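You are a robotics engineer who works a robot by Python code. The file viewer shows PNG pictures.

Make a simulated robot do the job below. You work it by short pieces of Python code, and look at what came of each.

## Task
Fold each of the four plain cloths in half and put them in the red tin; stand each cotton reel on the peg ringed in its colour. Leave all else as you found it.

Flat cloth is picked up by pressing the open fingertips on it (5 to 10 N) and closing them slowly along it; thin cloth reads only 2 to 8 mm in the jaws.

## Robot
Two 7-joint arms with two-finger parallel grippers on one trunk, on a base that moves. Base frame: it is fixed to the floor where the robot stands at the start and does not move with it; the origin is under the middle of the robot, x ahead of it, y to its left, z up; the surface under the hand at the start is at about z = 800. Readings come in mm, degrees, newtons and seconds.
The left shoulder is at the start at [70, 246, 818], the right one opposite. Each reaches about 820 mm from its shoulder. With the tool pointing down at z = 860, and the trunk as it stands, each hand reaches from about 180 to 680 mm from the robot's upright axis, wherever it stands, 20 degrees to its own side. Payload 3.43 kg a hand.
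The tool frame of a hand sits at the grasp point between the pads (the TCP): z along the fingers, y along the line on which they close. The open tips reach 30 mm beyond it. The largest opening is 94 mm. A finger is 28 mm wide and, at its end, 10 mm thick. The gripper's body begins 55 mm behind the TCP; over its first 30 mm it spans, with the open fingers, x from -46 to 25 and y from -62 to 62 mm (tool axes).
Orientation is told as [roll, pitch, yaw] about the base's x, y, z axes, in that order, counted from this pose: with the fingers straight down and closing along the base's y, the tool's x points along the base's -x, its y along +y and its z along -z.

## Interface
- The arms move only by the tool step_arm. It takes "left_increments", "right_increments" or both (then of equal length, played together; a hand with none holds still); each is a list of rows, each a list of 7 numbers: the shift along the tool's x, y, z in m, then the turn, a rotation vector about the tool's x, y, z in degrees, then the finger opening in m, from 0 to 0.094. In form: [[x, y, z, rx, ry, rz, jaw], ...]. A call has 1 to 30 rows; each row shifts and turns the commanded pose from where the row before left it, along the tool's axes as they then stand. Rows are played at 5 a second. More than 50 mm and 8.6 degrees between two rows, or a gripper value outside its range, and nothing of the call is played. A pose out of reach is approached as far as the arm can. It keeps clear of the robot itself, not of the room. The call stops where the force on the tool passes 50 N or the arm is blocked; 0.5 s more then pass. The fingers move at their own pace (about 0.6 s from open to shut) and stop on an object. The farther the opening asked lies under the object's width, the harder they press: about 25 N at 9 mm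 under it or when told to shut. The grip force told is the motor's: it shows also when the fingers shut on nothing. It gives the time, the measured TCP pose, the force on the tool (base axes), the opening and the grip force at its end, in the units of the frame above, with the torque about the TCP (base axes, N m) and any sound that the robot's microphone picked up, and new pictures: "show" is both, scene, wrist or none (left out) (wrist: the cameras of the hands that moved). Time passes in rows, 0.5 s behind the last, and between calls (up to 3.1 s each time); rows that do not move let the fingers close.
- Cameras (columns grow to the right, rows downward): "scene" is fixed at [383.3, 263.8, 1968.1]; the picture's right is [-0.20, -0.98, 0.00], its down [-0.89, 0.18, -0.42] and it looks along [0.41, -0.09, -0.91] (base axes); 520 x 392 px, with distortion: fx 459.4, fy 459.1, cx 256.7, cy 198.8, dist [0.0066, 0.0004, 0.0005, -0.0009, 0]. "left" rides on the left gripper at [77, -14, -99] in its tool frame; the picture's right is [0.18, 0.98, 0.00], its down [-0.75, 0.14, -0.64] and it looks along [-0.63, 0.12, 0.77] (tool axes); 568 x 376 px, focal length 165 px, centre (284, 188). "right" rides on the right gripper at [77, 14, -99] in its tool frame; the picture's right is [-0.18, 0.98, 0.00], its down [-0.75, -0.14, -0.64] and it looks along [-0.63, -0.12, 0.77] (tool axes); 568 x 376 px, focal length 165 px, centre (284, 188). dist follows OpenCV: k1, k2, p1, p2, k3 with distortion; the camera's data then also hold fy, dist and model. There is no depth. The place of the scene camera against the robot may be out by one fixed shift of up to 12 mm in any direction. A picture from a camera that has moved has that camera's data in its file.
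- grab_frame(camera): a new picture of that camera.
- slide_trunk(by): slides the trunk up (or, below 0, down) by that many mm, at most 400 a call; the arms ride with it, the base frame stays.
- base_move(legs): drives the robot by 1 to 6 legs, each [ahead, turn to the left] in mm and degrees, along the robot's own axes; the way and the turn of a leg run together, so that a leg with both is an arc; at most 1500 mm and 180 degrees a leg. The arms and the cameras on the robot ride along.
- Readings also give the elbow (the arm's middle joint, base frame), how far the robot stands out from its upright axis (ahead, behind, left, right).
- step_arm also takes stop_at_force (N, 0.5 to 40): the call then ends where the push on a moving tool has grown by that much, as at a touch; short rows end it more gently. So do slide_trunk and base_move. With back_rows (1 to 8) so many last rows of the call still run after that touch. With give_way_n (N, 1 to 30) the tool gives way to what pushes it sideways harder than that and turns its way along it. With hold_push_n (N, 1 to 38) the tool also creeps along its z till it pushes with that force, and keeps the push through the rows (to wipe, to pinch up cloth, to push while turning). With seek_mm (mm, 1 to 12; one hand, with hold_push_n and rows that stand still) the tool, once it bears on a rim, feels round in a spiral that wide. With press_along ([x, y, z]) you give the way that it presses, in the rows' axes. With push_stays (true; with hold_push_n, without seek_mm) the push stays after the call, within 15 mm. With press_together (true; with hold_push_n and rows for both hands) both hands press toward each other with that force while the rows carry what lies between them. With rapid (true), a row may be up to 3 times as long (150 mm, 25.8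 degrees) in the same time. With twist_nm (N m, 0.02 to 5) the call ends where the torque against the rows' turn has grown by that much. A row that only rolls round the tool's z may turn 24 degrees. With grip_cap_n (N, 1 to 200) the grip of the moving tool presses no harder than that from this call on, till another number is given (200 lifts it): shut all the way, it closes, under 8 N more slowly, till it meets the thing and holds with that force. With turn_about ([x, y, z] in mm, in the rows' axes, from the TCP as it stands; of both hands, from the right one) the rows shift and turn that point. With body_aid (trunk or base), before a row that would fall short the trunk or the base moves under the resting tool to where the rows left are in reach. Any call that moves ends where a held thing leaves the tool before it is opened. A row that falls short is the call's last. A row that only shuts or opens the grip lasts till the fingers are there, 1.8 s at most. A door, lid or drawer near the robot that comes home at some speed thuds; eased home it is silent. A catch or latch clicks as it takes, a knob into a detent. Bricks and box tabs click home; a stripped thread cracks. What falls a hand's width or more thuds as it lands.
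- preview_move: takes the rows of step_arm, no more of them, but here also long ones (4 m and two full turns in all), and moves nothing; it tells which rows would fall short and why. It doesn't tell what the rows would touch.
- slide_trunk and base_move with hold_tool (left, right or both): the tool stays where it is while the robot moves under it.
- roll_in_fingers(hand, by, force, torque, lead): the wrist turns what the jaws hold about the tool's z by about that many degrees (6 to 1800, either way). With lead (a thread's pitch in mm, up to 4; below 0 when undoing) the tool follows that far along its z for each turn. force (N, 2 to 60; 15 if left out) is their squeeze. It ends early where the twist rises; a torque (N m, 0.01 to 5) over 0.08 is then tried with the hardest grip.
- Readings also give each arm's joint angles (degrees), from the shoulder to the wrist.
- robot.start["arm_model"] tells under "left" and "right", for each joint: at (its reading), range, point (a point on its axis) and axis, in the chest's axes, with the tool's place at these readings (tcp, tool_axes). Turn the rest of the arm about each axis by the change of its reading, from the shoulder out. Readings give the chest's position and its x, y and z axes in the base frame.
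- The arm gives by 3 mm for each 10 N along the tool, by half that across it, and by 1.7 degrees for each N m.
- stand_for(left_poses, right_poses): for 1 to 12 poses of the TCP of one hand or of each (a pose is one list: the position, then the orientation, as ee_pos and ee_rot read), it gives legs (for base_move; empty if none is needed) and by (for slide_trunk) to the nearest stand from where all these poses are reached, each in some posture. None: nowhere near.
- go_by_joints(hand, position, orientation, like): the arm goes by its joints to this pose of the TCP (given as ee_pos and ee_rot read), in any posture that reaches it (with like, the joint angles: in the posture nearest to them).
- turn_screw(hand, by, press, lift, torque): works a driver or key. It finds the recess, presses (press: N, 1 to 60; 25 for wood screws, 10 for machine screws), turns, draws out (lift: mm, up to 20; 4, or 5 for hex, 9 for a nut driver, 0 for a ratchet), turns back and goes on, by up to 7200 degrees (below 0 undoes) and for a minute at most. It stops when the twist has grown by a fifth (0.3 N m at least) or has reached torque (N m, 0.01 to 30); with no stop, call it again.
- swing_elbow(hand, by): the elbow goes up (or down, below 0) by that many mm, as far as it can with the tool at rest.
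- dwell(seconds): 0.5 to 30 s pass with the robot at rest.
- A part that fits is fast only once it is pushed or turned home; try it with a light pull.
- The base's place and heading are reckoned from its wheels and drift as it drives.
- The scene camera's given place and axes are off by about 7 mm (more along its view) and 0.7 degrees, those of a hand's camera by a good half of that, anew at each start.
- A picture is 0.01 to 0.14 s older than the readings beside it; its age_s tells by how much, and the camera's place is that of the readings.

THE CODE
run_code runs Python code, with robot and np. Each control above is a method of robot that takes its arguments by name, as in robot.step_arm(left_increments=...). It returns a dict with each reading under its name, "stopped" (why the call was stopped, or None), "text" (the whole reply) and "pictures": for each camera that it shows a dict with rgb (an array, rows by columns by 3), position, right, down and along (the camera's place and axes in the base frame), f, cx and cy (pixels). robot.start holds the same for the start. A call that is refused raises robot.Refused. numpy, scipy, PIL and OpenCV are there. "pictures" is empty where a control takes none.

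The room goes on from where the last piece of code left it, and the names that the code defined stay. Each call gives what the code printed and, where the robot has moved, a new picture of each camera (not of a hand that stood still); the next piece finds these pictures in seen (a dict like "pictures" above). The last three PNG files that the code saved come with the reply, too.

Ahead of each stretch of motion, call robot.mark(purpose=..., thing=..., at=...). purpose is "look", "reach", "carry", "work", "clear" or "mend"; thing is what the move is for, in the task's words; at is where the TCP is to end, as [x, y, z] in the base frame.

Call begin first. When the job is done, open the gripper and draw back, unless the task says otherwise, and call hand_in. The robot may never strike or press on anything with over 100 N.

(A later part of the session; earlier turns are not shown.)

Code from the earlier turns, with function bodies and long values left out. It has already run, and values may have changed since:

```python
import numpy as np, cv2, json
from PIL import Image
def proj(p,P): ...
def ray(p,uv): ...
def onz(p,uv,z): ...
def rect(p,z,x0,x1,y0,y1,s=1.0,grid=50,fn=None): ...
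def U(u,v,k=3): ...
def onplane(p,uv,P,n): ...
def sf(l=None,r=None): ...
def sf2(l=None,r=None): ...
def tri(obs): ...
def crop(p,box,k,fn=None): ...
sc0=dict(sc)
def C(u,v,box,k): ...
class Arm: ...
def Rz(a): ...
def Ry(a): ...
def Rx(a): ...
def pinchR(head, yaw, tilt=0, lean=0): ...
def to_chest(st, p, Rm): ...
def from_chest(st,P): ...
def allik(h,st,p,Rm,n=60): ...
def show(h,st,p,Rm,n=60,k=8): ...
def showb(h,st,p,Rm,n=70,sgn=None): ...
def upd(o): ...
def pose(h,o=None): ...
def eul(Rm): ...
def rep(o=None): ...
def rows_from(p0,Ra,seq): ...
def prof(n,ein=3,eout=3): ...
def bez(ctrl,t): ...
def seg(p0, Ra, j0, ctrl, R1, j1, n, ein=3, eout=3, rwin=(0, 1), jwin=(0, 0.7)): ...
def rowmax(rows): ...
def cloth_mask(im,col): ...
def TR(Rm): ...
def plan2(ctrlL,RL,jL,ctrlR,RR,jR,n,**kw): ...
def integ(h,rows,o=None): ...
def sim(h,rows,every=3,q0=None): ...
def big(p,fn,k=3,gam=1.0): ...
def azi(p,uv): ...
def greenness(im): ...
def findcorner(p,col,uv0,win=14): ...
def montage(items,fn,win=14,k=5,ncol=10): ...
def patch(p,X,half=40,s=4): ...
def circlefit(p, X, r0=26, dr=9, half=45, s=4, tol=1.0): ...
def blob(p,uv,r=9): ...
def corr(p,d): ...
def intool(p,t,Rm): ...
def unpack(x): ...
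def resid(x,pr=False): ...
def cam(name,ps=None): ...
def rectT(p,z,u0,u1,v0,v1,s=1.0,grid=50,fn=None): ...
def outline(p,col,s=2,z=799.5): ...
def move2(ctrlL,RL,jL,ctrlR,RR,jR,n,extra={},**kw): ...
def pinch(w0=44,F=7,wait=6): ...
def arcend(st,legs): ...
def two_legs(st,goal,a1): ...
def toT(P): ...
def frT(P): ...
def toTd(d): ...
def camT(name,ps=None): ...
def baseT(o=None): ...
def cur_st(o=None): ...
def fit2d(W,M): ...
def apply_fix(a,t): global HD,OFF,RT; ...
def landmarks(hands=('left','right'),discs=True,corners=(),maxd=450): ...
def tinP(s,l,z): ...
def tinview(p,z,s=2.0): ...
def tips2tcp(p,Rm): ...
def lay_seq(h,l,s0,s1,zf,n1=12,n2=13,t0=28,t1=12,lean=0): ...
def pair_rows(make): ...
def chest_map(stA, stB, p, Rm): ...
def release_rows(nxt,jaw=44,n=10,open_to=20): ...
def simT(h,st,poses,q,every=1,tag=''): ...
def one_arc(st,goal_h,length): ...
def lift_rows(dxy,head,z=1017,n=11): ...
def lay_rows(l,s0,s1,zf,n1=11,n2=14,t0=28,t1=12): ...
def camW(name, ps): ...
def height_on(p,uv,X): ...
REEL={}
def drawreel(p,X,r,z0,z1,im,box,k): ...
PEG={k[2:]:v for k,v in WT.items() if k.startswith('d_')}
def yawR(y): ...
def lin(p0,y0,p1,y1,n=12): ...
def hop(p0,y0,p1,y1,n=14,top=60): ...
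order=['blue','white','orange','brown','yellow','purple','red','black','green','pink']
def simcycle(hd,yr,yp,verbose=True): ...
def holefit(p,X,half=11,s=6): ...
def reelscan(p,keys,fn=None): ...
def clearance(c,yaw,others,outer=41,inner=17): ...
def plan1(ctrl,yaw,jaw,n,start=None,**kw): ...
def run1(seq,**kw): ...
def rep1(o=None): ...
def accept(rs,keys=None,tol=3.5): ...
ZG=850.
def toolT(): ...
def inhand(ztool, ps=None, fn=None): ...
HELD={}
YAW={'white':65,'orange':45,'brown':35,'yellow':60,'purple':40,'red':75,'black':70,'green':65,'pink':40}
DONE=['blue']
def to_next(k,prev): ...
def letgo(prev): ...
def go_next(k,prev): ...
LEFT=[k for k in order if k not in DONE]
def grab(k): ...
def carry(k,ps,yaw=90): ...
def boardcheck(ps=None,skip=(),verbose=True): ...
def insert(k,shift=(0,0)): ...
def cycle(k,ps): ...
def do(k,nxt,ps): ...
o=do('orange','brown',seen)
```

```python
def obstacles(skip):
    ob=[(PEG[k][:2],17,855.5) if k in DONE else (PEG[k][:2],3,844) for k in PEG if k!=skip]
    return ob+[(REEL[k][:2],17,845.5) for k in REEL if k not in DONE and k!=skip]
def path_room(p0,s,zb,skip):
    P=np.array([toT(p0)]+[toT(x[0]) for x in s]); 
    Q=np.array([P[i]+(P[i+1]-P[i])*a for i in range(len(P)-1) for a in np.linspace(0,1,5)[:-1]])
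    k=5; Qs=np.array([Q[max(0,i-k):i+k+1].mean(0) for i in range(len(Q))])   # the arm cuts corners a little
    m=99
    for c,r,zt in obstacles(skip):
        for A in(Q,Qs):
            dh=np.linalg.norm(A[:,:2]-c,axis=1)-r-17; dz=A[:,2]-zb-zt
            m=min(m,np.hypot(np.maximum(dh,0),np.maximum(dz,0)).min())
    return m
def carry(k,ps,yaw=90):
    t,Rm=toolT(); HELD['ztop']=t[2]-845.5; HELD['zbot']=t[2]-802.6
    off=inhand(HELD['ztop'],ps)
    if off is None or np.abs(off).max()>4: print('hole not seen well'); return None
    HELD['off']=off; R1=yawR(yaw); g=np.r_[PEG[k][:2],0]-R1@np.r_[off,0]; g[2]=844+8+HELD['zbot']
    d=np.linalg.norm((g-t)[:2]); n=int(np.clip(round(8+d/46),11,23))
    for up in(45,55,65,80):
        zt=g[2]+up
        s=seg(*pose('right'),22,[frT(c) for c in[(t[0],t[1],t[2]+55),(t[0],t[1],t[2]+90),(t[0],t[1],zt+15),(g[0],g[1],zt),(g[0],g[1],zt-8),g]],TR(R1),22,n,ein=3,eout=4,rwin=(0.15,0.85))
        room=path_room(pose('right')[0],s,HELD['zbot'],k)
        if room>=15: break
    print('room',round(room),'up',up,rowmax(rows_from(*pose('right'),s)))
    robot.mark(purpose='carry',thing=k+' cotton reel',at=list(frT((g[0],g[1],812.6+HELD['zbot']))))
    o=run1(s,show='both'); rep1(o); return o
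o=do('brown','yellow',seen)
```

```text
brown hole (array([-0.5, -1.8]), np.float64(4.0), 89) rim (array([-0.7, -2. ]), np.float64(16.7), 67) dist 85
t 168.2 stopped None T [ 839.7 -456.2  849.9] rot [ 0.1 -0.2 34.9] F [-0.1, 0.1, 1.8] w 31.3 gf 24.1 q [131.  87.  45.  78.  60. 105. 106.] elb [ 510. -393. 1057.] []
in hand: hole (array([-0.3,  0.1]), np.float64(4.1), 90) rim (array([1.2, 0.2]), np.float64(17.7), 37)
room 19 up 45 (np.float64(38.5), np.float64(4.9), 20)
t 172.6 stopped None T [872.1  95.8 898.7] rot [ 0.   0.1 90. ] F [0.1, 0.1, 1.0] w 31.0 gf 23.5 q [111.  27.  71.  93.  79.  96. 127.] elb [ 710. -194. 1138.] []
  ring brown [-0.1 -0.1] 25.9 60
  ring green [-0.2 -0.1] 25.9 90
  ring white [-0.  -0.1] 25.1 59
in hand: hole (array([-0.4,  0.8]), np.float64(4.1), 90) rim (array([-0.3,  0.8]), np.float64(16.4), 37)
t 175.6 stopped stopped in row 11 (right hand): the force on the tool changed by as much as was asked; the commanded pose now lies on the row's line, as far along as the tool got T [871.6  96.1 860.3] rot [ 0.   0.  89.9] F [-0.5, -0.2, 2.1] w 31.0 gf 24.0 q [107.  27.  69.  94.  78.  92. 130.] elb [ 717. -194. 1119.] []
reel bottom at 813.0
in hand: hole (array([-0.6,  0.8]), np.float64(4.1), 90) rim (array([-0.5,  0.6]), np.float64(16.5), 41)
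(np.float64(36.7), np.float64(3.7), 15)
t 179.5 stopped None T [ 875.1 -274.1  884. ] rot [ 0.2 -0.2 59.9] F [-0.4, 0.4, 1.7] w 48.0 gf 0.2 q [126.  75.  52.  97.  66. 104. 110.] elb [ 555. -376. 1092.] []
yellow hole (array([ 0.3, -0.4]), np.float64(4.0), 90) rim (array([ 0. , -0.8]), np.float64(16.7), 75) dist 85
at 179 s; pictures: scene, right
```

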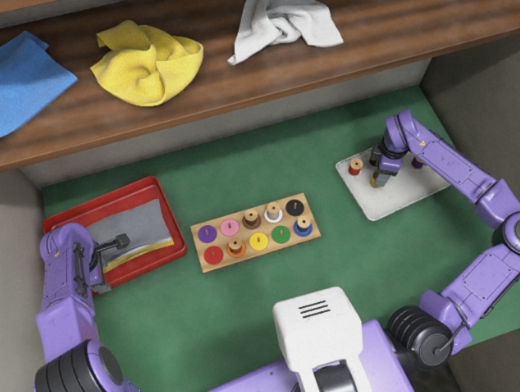

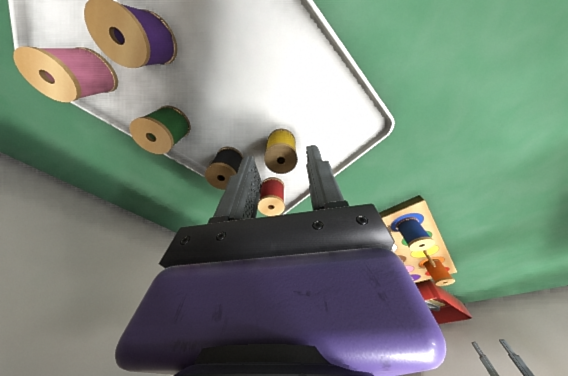

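```python
import inspect
def cycle(k,ps):
    rs=reelscan(camT('right',ps),[k])
    if k not in accept(rs,[k],tol=3): print('reel not where expected'); return False
    o=grab(k)
    if o['stopped'] or not 29.5<o['right_width']<35.5: print('grip odd'); return False
    o=carry(k,o['pictures'])
    if o is None or o['stopped']: return False
    W,M=boardcheck(o['pictures']); off=inhand(HELD['ztop'],o['pictures'])
    if len(W)==0 or off is None: print('no check possible'); return False
    sh=np.median(M-W,0)[:2]
    if np.abs(sh).max()>2 or np.abs(off-HELD['off']).max()>1.5: print('shifted',sh,off); return False
    HELD['off']=(HELD['off']+off)/2
    o,b=insert(k,sh*0.7); off=inhand(HELD['ztop'],o['pictures'])
    if b>814.5 or off is None or np.abs(off-HELD['off']).max()>2: print('not seated?'); return False
    DONE.append(k); return True
o=do('yellow','purple',seen)
```

```text
yellow hole (array([ 0.2, -0.4]), np.float64(4.0), 90) rim (array([ 0. , -0.8]), np.float64(16.6), 75) dist 85
t 181.7 stopped None T [ 875.8 -273.8  849.4] rot [-0.3  0.4 59.9] F [0.0, -0.3, 1.8] w 32.9 gf 24.7 q [122.  75.  51.  97.  67.  98. 114.] elb [ 559. -376. 1085.] []
in hand: hole (array([0.6, 0.4]), np.float64(4.1), 90) rim (array([0.7, 0.4]), np.float64(16.6), 56)
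room 27 up 45 (np.float64(37.3), np.float64(3.5), 16)
t 185.3 stopped None T [808.5  96.6 901.1] rot [-0.3 -0.4 90.3] F [-0.1, 0.0, 1.5] w 32.9 gf 25.0 q [114.  32.  72. 108.  79.  94. 137.] elb [ 699. -218. 1146.] []
  ring black [-0.   0.2] 25.8 47
  ring brown [0.1 0.4] 26.0 58
  ring green [-0.1  0.1] 26.0 90
  ring white [0.1 0.1] 25.0 66
  ring yellow [-0.  -0.1] 24.9 53
in hand: hole (array([0.3, 0.8]), np.float64(4.1), 90) rim (array([0.3, 0.6]), np.float64(16.7), 56)
t 188.3 stopped stopped in row 11 (right hand): the force on the tool changed by as much as was asked; the commanded pose now lies on the row's line, as far along as the tool got T [809.7  97.2 859.7] rot [ 0.3  0.  90.3] F [-0.1, -0.4, 2.1] w 32.9 gf 24.4 q [109.  31.  70. 108.  77.  90. 140.] elb [ 708. -213. 1127.] []
reel bottom at 812.9
in hand: hole (array([0.3, 0.7]), np.float64(4.2), 90) rim (array([0.2, 0.5]), np.float64(16.8), 51)
(np.float64(38.8), np.float64(4.9), 18)
t 192.7 stopped None T [ 892.  -412.   885.3] rot [ 0.   0.1 39.7] F [-0.2, 0.3, 1.6] w 47.9 gf 0.0 q [126.  75.  49.  73.  67. 105. 106.] elb [ 558. -375. 1091.] []
purple hole (array([-0. , -1.3]), np.float64(4.0), 90) rim (array([-0.5, -1.6]), np.float64(16.8), 64) dist 86
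at 193 s; pictures: scene, right
```

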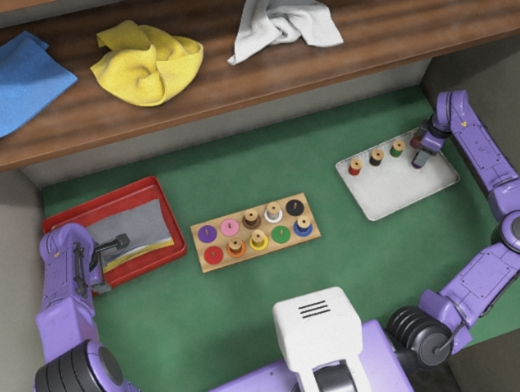

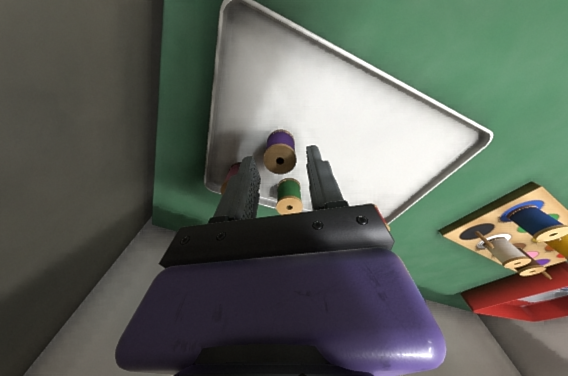

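```python
o=do('purple','red',seen)
```

```text
purple hole (array([-0. , -1.3]), np.float64(4.0), 90) rim (array([-0.4, -1.6]), np.float64(16.7), 63) dist 86
t 195.0 stopped None T [ 893.8 -413.2  850.1] rot [ 0.   0.1 40.2] F [-0.3, 0.3, 1.4] w 32.3 gf 24.6 q [121.  74.  49.  72.  71.  98. 108.] elb [ 563. -374. 1083.] []
in hand: hole (array([-0.4,  0.3]), np.float64(4.1), 90) rim (array([1.1, 0.7]), np.float64(17.7), 45)
room 28 up 45 (np.float64(38.6), np.float64(3.9), 22)
t 199.8 stopped None T [874.1 220.7 898.8] rot [ 0.   0.  89.8] F [0.3, 0.2, 1.2] w 32.3 gf 25.5 q [107.   4.  73.  72.  82.  98. 129.] elb [ 725.  -78. 1129.] []
  ring pink [-0.3 -0. ] 24.8 90
  ring purple [-0.4  0.1] 26.1 60
  ring red [-0.6 -0.4] 26.0 90
in hand: hole (array([-0.4,  0.8]), np.float64(4.1), 90) rim (array([0.9, 0.9]), np.float64(17.8), 46)
t 202.8 stopped stopped in row 11 (right hand): the force on the tool changed by as much as was asked; the commanded pose now lies on the row's line, as far along as the tool got T [872.2 220.  860.3] rot [-0.1  0.  89.8] F [0.2, -0.1, 2.0] w 32.3 gf 25.2 q [104.   4.  72.  73.  80.  94. 132.] elb [ 730.  -79. 1109.] []
reel bottom at 812.8
in hand: hole (array([-0.5,  0.9]), np.float64(4.1), 90) rim (array([0.4, 1.7]), np.float64(18.0), 36)
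(np.float64(40.3), np.float64(1.7), 16)
t 207.0 stopped None T [ 931.1 -231.5  883. ] rot [-0.1 -0.1 75.3] F [0.1, 0.2, 1.5] w 48.2 gf 0.0 q [118.  61.  55.  86.  74.  98.  98.] elb [ 615. -339. 1112.] []
red hole (array([ 0.7, -0.1]), np.float64(4.0), 90) rim (array([ 0.6, -0.2]), np.float64(16.7), 61) dist 84
at 207 s; pictures: scene, right
```

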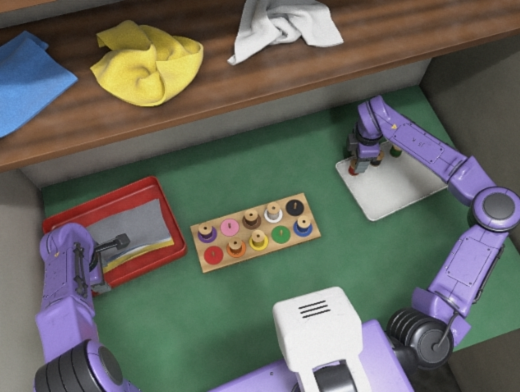

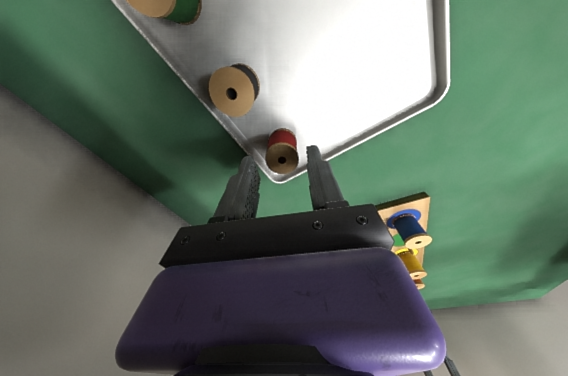

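```python
o=do('red','black',seen)
```

```text
red hole (array([ 0.7, -0.1]), np.float64(4.1), 90) rim (array([ 0.7, -0.3]), np.float64(16.7), 62) dist 84
t 209.2 stopped None T [ 931.1 -231.2  850.5] rot [ 0.  -0.1 74.8] F [0.1, 0.1, 1.9] w 31.0 gf 22.3 q [115.  61.  55.  86.  75.  94. 101.] elb [ 618. -339. 1102.] []
in hand: hole (array([0.4, 0.6]), np.float64(4.2), 90) rim (array([0.3, 0.8]), np.float64(16.4), 38)
room 21 up 45 (np.float64(38.2), np.float64(1.5), 18)
t 213.2 stopped None T [809.3 221.4 899.6] rot [-0.1  0.  89.9] F [-0.2, 0.0, 1.1] w 31.0 gf 21.4 q [110.   8.  75.  88.  82.  95. 141.] elb [ 723.  -99. 1141.] []
  ring orange [-1.4  0.1] 25.5 42
  ring pink [0.  0.1] 24.8 70
  ring purple [-0.1 -0.1] 25.8 61
  ring red [-0.3 -0.1] 26.1 59
in hand: hole (array([0. , 0.7]), np.float64(4.2), 90) rim (array([1.4, 1. ]), np.float64(17.7), 37)
t 216.2 stopped stopped in row 11 (right hand): the force on the tool changed by as much as was asked; the commanded pose now lies on the row's line, as far along as the tool got T [810.1 220.6 860.6] rot [-0.1  0.  90.4] F [-0.1, 0.4, 2.3] w 31.0 gf 21.7 q [106.   8.  73.  88.  80.  91. 143.] elb [ 729.  -98. 1122.] []
reel bottom at 812.7
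in hand: hole (array([-0. ,  0.7]), np.float64(4.2), 90) rim (array([1.3, 1. ]), np.float64(17.7), 38)
(np.float64(40.2), np.float64(2.0), 18)
t 220.8 stopped None T [ 937.6 -301.7  883. ] rot [ 0.  -0.2 70. ] F [-0.4, 0.2, 1.7] w 48.0 gf 0.1 q [120.  63.  52.  77.  75.  99.  92.] elb [ 606. -346. 1109.] []
black hole (array([ 0.4, -0. ]), np.float64(4.0), 90) rim (array([ 0.3, -0.2]), np.float64(16.7), 64) dist 86
at 221 s; pictures: scene, right
```

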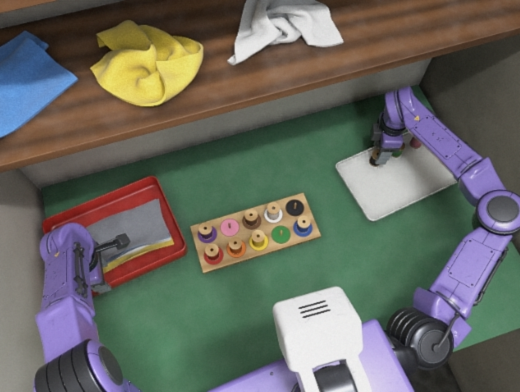

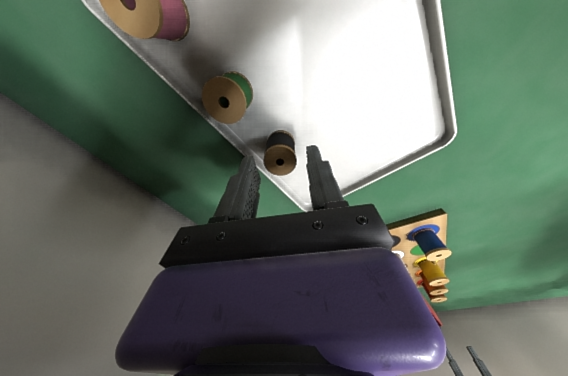

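```python
o=do('black','green',seen)
```

```text
black hole (array([ 0.5, -0.1]), np.float64(4.0), 90) rim (array([ 0.3, -0.1]), np.float64(16.7), 63) dist 86
t 223.0 stopped None T [ 940.  -300.7  850.2] rot [-0.1  0.4 70. ] F [-0.4, 0.2, 1.3] w 31.6 gf 24.6 q [115.  63.  52.  76.  76.  94.  94.] elb [ 613. -344. 1099.] []
in hand: hole (array([-0. ,  0.4]), np.float64(4.2), 90) rim (array([-0. ,  0.5]), np.float64(16.5), 46)
room 28 up 45 (np.float64(35.7), np.float64(2.8), 14)
t 226.2 stopped None T [872.4 -27.6 901.3] rot [ 0.  -0.4 89.6] F [-0.5, 0.3, 1.0] w 31.6 gf 23.7 q [118.  46.  62. 103.  79.  95. 117.] elb [ 661. -285. 1141.] []
  ring black [-0.2  0.4] 25.8 61
  ring blue [-0.6  0.3] 26.0 61
  ring green [-0.5  0.2] 26.0 52
in hand: hole (array([-0.3,  0.8]), np.float64(4.2), 90) rim (array([1. , 1.3]), np.float64(17.8), 47)
t 228.6 stopped None T [871.9 -27.7 860.2] rot [ 0.   0.2 90.1] F [0.2, -0.4, 4.4] w 31.6 gf 24.1 q [114.  46.  61. 104.  77.  90. 120.] elb [ 668. -283. 1126.] []
reel bottom at 812.6
in hand: hole (array([-0. ,  0.9]), np.float64(4.2), 90) rim (array([1.2, 1.2]), np.float64(17.8), 42)
(np.float64(38.5), np.float64(3.4), 14)
t 232.6 stopped None T [ 949.6 -369.2  883.6] rot [ 0.3  0.  65.1] F [-0.2, 0.4, 1.7] w 47.6 gf 0.1 q [117.  61.  50.  62.  79. 100.  84.] elb [ 617. -338. 1107.] []
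green hole (array([ 0.3, -1. ]), np.float64(4.1), 90) rim (array([ 0.2, -1.2]), np.float64(16.6), 68) dist 83
at 233 s; pictures: scene, right
```

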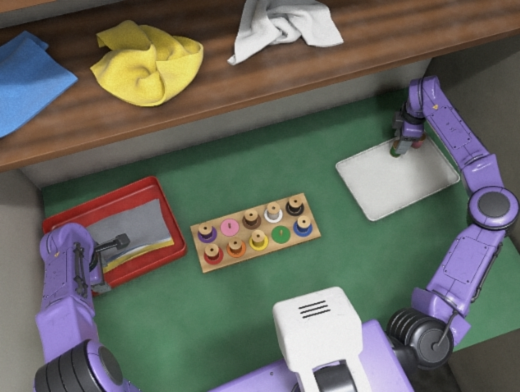

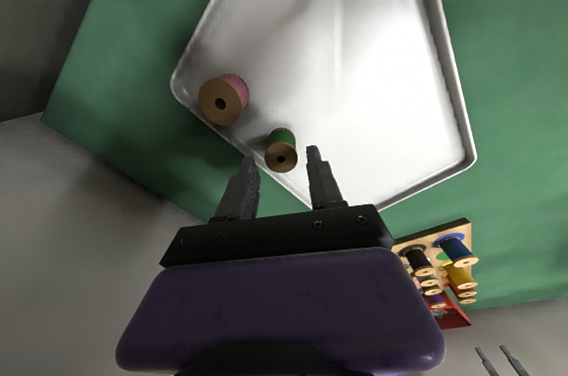

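```python
st=cur_st(); print('shoulder to pink',np.linalg.norm(from_chest(st,[70,-246,0])[:2]-REEL['pink'][:2]))
o=do('green','pink',seen)
```

```text
shoulder to pink 608.0205600852486
green hole (array([ 0.3, -1. ]), np.float64(4.0), 90) rim (array([ 0.2, -1.2]), np.float64(16.6), 67) dist 83
t 234.8 stopped None T [ 949.  -370.7  849.8] rot [-0.1  0.  65. ] F [-0.3, 0.0, 1.3] w 32.4 gf 24.6 q [113.  61.  51.  62.  80.  94.  86.] elb [ 618. -340. 1095.] []
in hand: hole (array([-0.8,  0.6]), np.float64(4.2), 90) rim (array([-0.7,  0.3]), np.float64(16.6), 56)
room 21 up 45 (np.float64(38.1), np.float64(2.7), 17)
t 238.6 stopped None T [809.4  33.7 899. ] rot [-0.1 -0.1 90.2] F [0.1, 0.0, 1.3] w 32.4 gf 25.3 q [118.  42.  66. 114.  79.  94. 132.] elb [ 671. -267. 1148.] []
  ring black [-0.1  0.2] 25.7 65
  ring blue [-0.2  0.4] 26.1 55
  ring green [-0.3  0.2] 26.1 61
  ring white [-0.  -0.1] 24.9 63
in hand: hole (array([-1. ,  0.8]), np.float64(4.2), 90) rim (array([-0.9,  0.6]), np.float64(16.7), 54)
t 241.0 stopped None T [810.1  34.  859.4] rot [ 0.   0.  89.7] F [-0.4, -0.3, 3.9] w 32.4 gf 24.8 q [114.  42.  64. 114.  76.  89. 136.] elb [ 679. -265. 1132.] []
reel bottom at 812.2
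in hand: hole (array([-1. ,  0.7]), np.float64(4.2), 90) rim (array([-1. ,  0.5]), np.float64(16.8), 46)
(np.float64(40.1), np.float64(5.2), 17)
t 245.7 stopped None T [ 959.6 -437.3  883.8] rot [ 0.1  0.1 40. ] F [-0.6, 0.3, 1.4] w 48.4 gf 0.0 q [109.  54.  51.  38.  83. 102.  92.] elb [ 647. -316. 1092.] []
pink hole (array([ 0.3, -1.2]), np.float64(4.0), 80) rim (array([ 0.3, -1.6]), np.float64(16.8), 71) dist 82
at 246 s; pictures: scene, right
```

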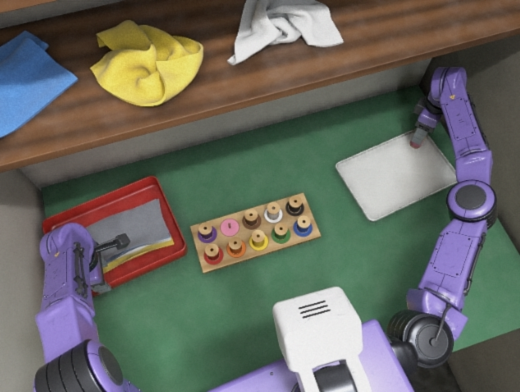

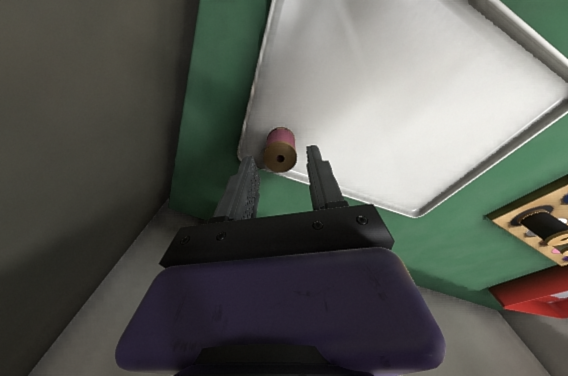

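```python
print(cycle('pink',seen),DONE)
```

```text
pink hole (array([ 0.3, -1.1]), np.float64(4.0), 81) rim (array([ 0.3, -1.6]), np.float64(16.8), 72) dist 82
t 248.1 stopped None T [ 959.  -439.1  850. ] rot [-0.3 -0.1 40.1] F [0.0, 0.2, 1.7] w 32.4 gf 24.7 q [104.  55.  53.  39.  85.  97.  94.] elb [ 647. -319. 1079.] []
in hand: hole (array([0.7, 0.1]), np.float64(4.2), 90) rim (array([0.8, 0.2]), np.float64(16.6), 60)
room 19 up 45 (np.float64(39.2), np.float64(4.2), 21)
t 252.7 stopped None T [870.6 159.2 901.1] rot [ 0.2 -0.2 90.2] F [-0.5, -0.1, 1.1] w 32.3 gf 24.5 q [110.  16.  71.  84.  82.  95. 129.] elb [ 722. -138. 1141.] []
  ring brown [-0.3  0. ] 25.9 57
  ring pink [-0.3  0.1] 24.8 57
  ring yellow [-0.3 -0.3] 25.1 42
in hand: hole (array([0.2, 0.6]), np.float64(4.2), 90) rim (array([0.4, 0.6]), np.float64(16.7), 49)
t 255.6 stopped stopped in row 11 (right hand): the force on the tool changed by as much as was asked; the commanded pose now lies on the row's line, as far along as the tool got T [871.5 158.2 860.1] rot [ 0.2 -0.2 90.2] F [-0.6, 0.0, 2.0] w 32.3 gf 25.1 q [106.  15.  70.  85.  81.  91. 132.] elb [ 728. -138. 1120.] []
reel bottom at 812.7
in hand: hole (array([0.2, 0.6]), np.float64(4.2), 90) rim (array([0.2, 0.7]), np.float64(16.9), 50)
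True ['blue', 'white', 'orange', 'brown', 'yellow', 'purple', 'red', 'black', 'green', 'pink']
at 256 s; pictures: scene, right
```

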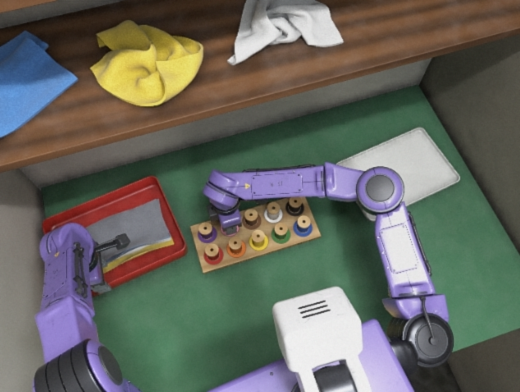

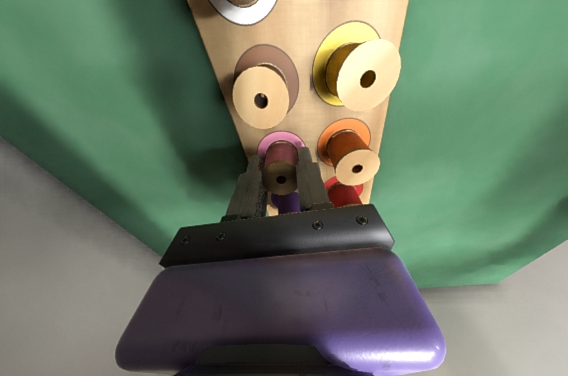

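```python
o=letgo('pink'); print(o['right_width'])
t,_=toolT(); pl,Rl=pose('left'); pr,Rr=pose('right')
b=seg(pr,Rr,43,[frT((t[0],t[1],920)),frT((t[0],t[1],960)),frT((t[0]-35,t[1]-45,965))],Rr,94,8,jwin=(0.55,1))
a=seg(pl,Rl,48,[pl],Rl,94,8,jwin=(0.55,1))
robot.mark(purpose='clear',thing='pink cotton reel',at=list(b[-1][0]))
o=upd(robot.step_arm(left_increments=rows_from(pl,Rl,a),right_increments=rows_from(pr,Rr,b))); rep(o)
```

```text
43.3
t 257.9 stopped None baseT [356.8 130.5] 6.0 chest z 1050.7 out [540.0, 270.0, 370.0, 420.0]
  left T [800.5 480.2 944.6] rot [0.0, 0.3, 95.1] F [-1.4, 0.1, -1.2] w 94.0 gf 0.1 
      q [162.2, 8.4, -6.3, 108.9, 9.5, -61.7, 95.7] elbT [ 520.  436. 1314.]
  right T [836.6 114.  965.3] rot [0.0, 0.1, 97.4] F [-0.2, 0.5, 0.8] w 94.0 gf 0.1 
      q [119.1, 25.7, 73.2, 96.5, 84.0, 101.7, 128.3] elbT [ 697. -191. 1176.]
at 258 s; pictures: scene, right, left
```

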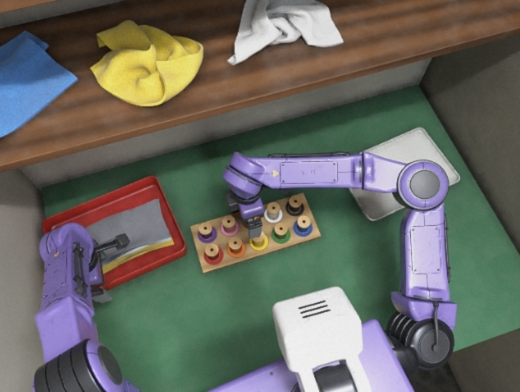

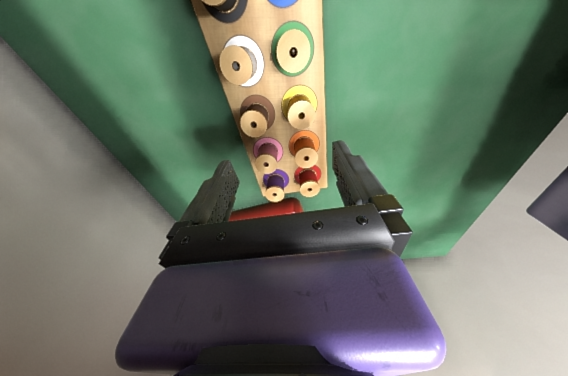

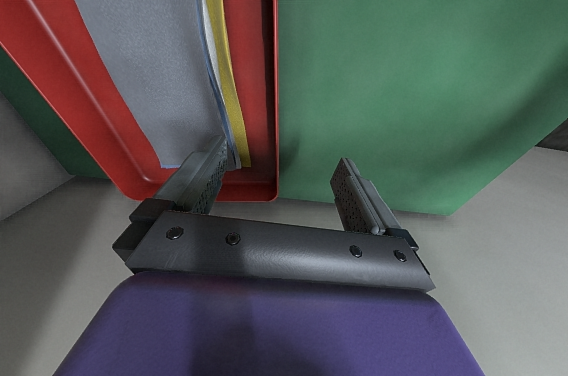

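```python
robot.mark(purpose='clear',thing='cotton reels and red tin',at=list(frT((590,88,965))))
o=upd(robot.base_move(legs=[[-250,0]])); rep(o)
```

```text
t 260.1 stopped None baseT [108.  113.3] 6.4 chest z 1050.7 out [540.0, 270.0, 370.0, 420.0]
  left T [549.6 462.5 945.4] rot [-0.1, 0.3, 95.3] F [-2.1, 0.2, -0.9] w 94.0 gf 0.0 
      q [162.3, 8.3, -6.3, 108.9, 9.5, -61.8, 95.8] elbT [ 271.  418. 1314.]
  right T [586.5  96.9 966. ] rot [0.0, 0.1, 97.6] F [-0.3, 0.0, 0.8] w 94.0 gf 0.0 
      q [119.1, 25.7, 73.2, 96.4, 84.0, 101.8, 128.3] elbT [ 449. -208. 1176.]
at 260 s; pictures: scene, right, left
```

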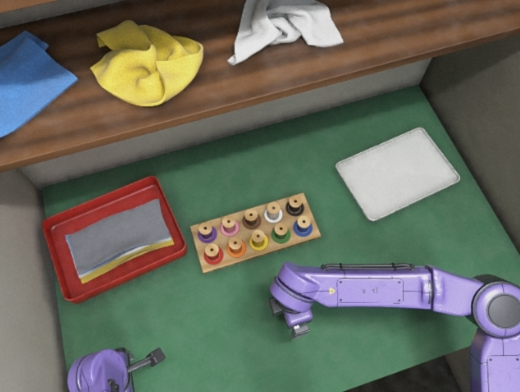

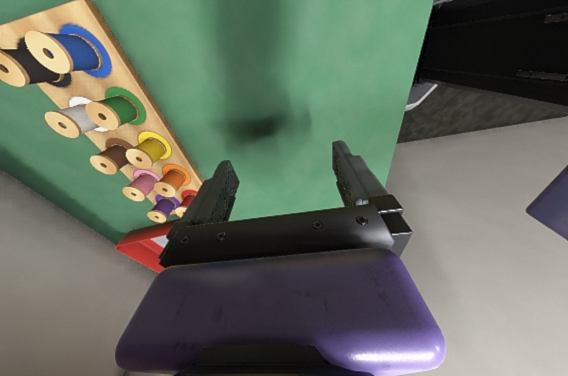

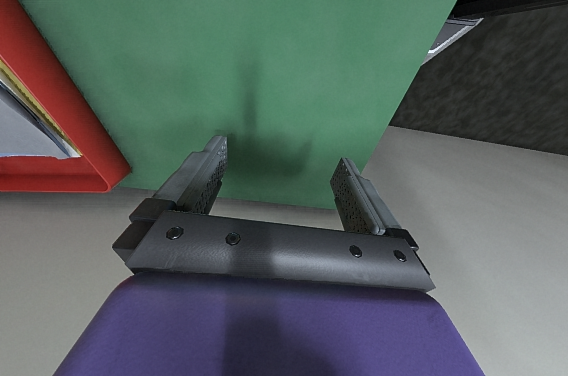

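```python
fr=[robot.grab_frame(camera='scene')['pictures']['scene']['rgb'].astype(float) for i in range(5)]
scE=dict(sc0); scE['rgb']=np.mean(fr,0).round().astype(np.uint8); pE=camW('scene',{'scene':scE})
crop(scE,(30,165,335,312),5,'f1.png')
for k,X in PEG.items():
    Y=np.r_[X[:2],855.5]; o_=circlefit(pE,Y,r0=17,dr=3,half=25,tol=0.6); print(k,None if o_ is None else ((o_[0]-Y)[:2],round(o_[1],1),int(o_[2])))
Image.fromarray(np.hstack([sc0['rgb'],scE['rgb'],np.clip(np.abs(sc0['rgb'].astype(int)-scE['rgb'])*3,0,255).astype(np.uint8)])).save('f2.png')
a=crop(seen['left'],(0,60,200,300),4); b=crop(seen['right'],(0,0,200,240),4); Image.fromarray(np.hstack([a,b])).save('f3.png')
```

```text
black (array([-0.2,  2.2]), np.float64(17.5), 57)
blue (array([0.4, 1.2]), np.float64(17.2), 60)
brown (array([-0.5,  1.5]), np.float64(17.2), 60)
green (array([-0.3,  2. ]), np.float64(17.0), 52)
orange (array([-1.1,  1.4]), np.float64(16.7), 55)
pink (array([-0.2, -0.1]), np.float64(17.6), 52)
purple (array([-0.2,  1. ]), np.float64(17.2), 68)
red (array([-0.4,  0.6]), np.float64(17.2), 79)
white (array([0.2, 1. ]), np.float64(16.8), 56)
yellow (array([-0.3,  1.7]), np.float64(16.6), 54)
at 260 s; pictures: f1.png, f2.png, f3.png
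```

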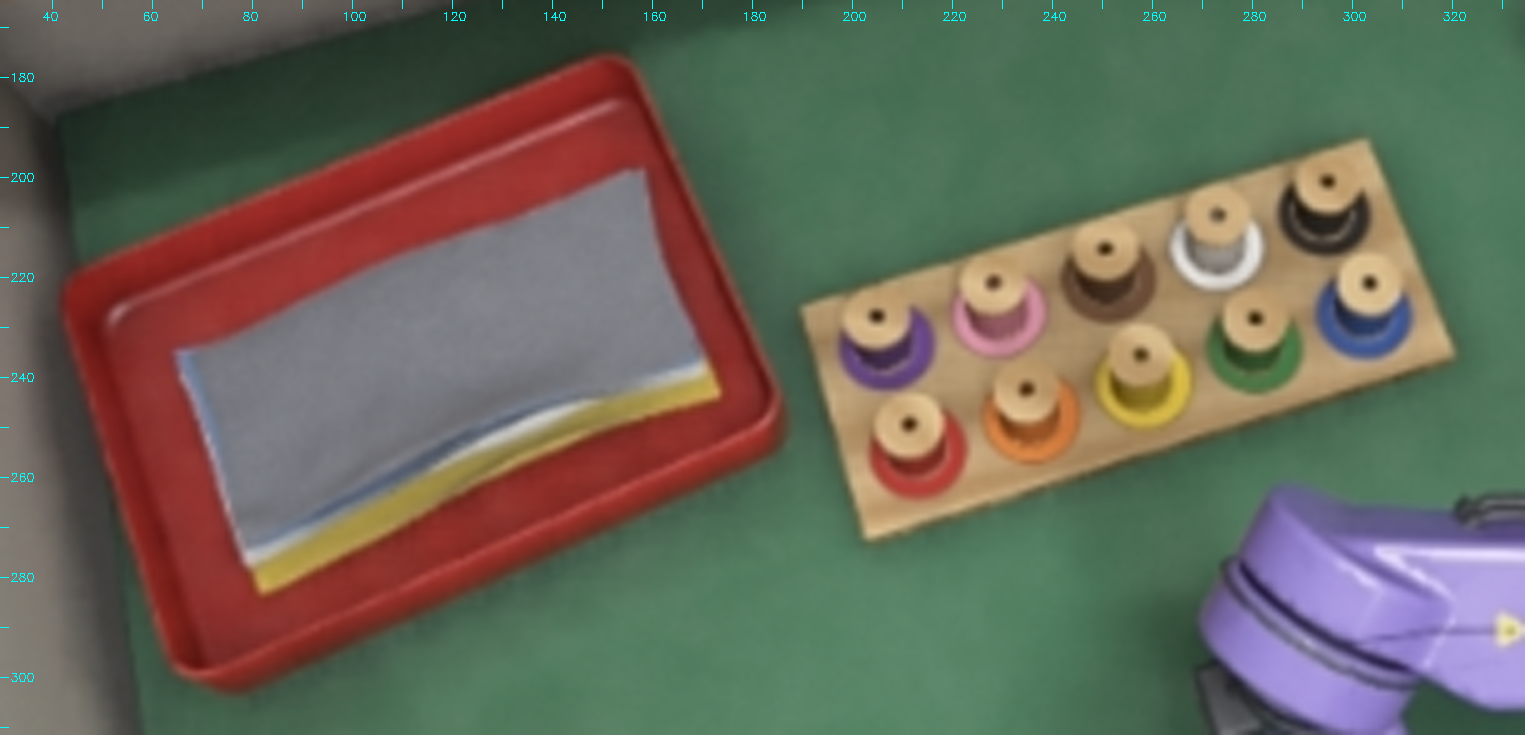

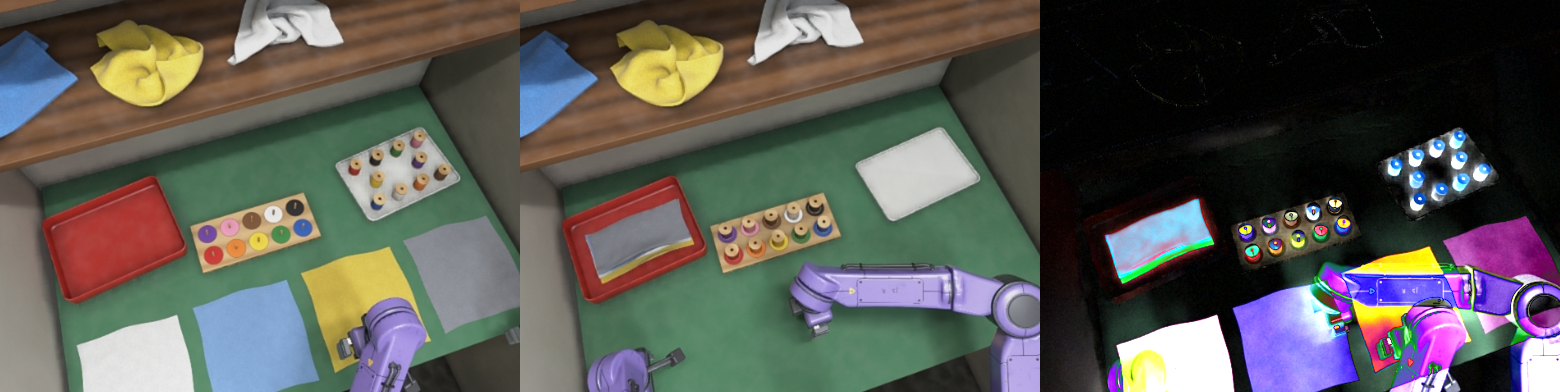

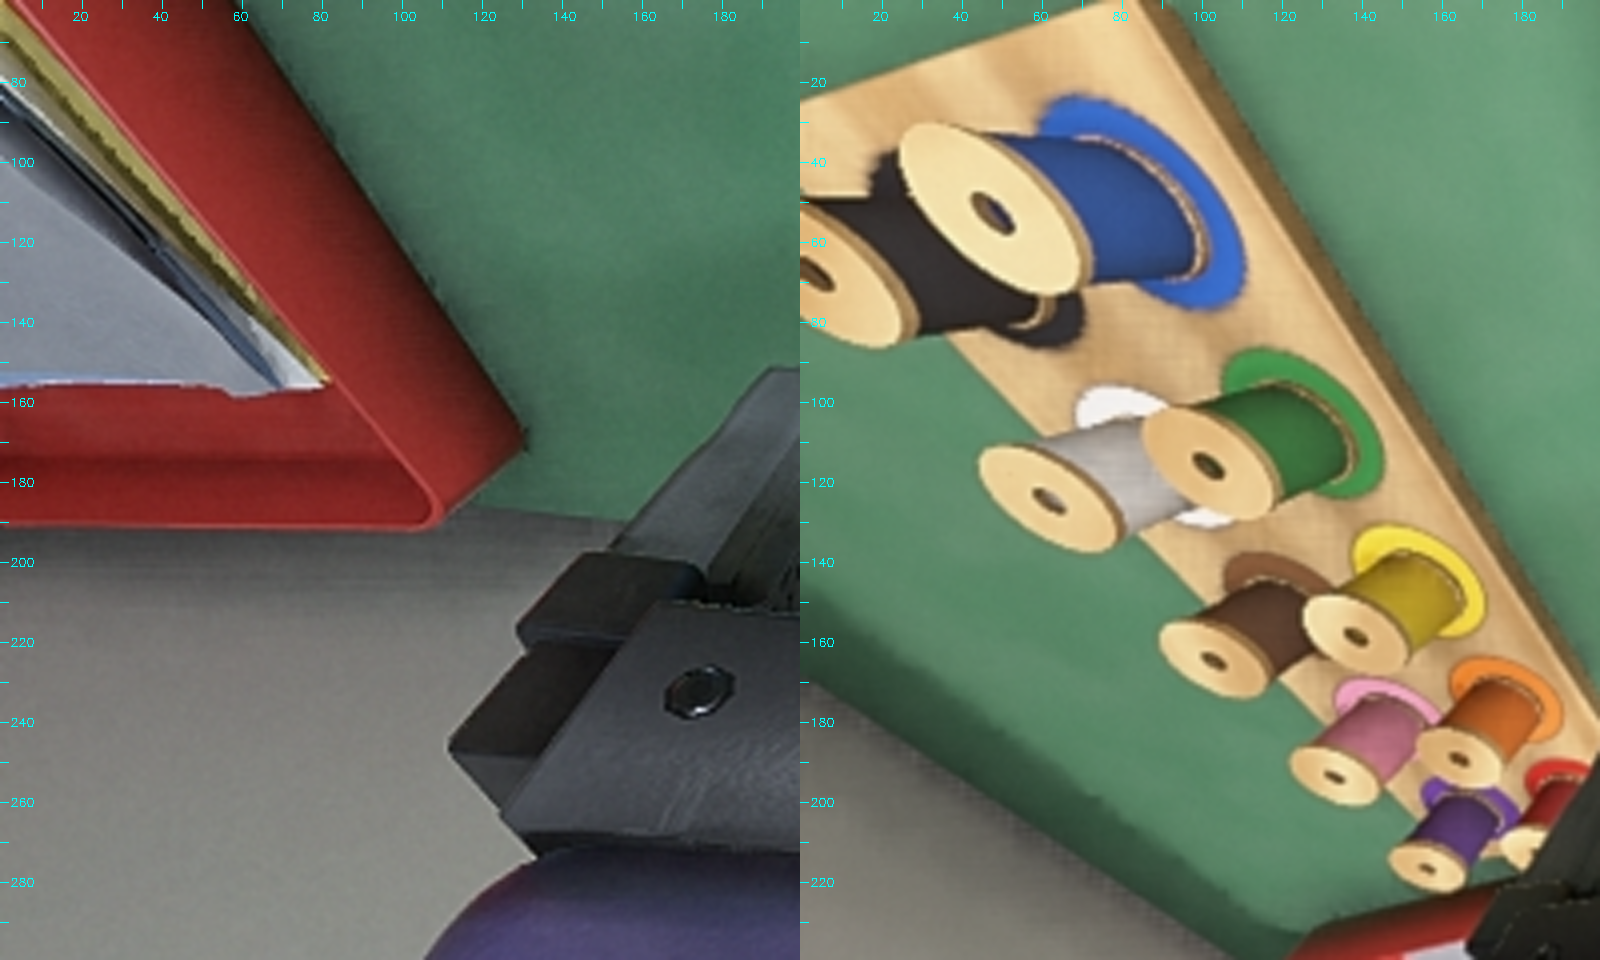

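Request:
hand_in()

```text
Handed in.
```

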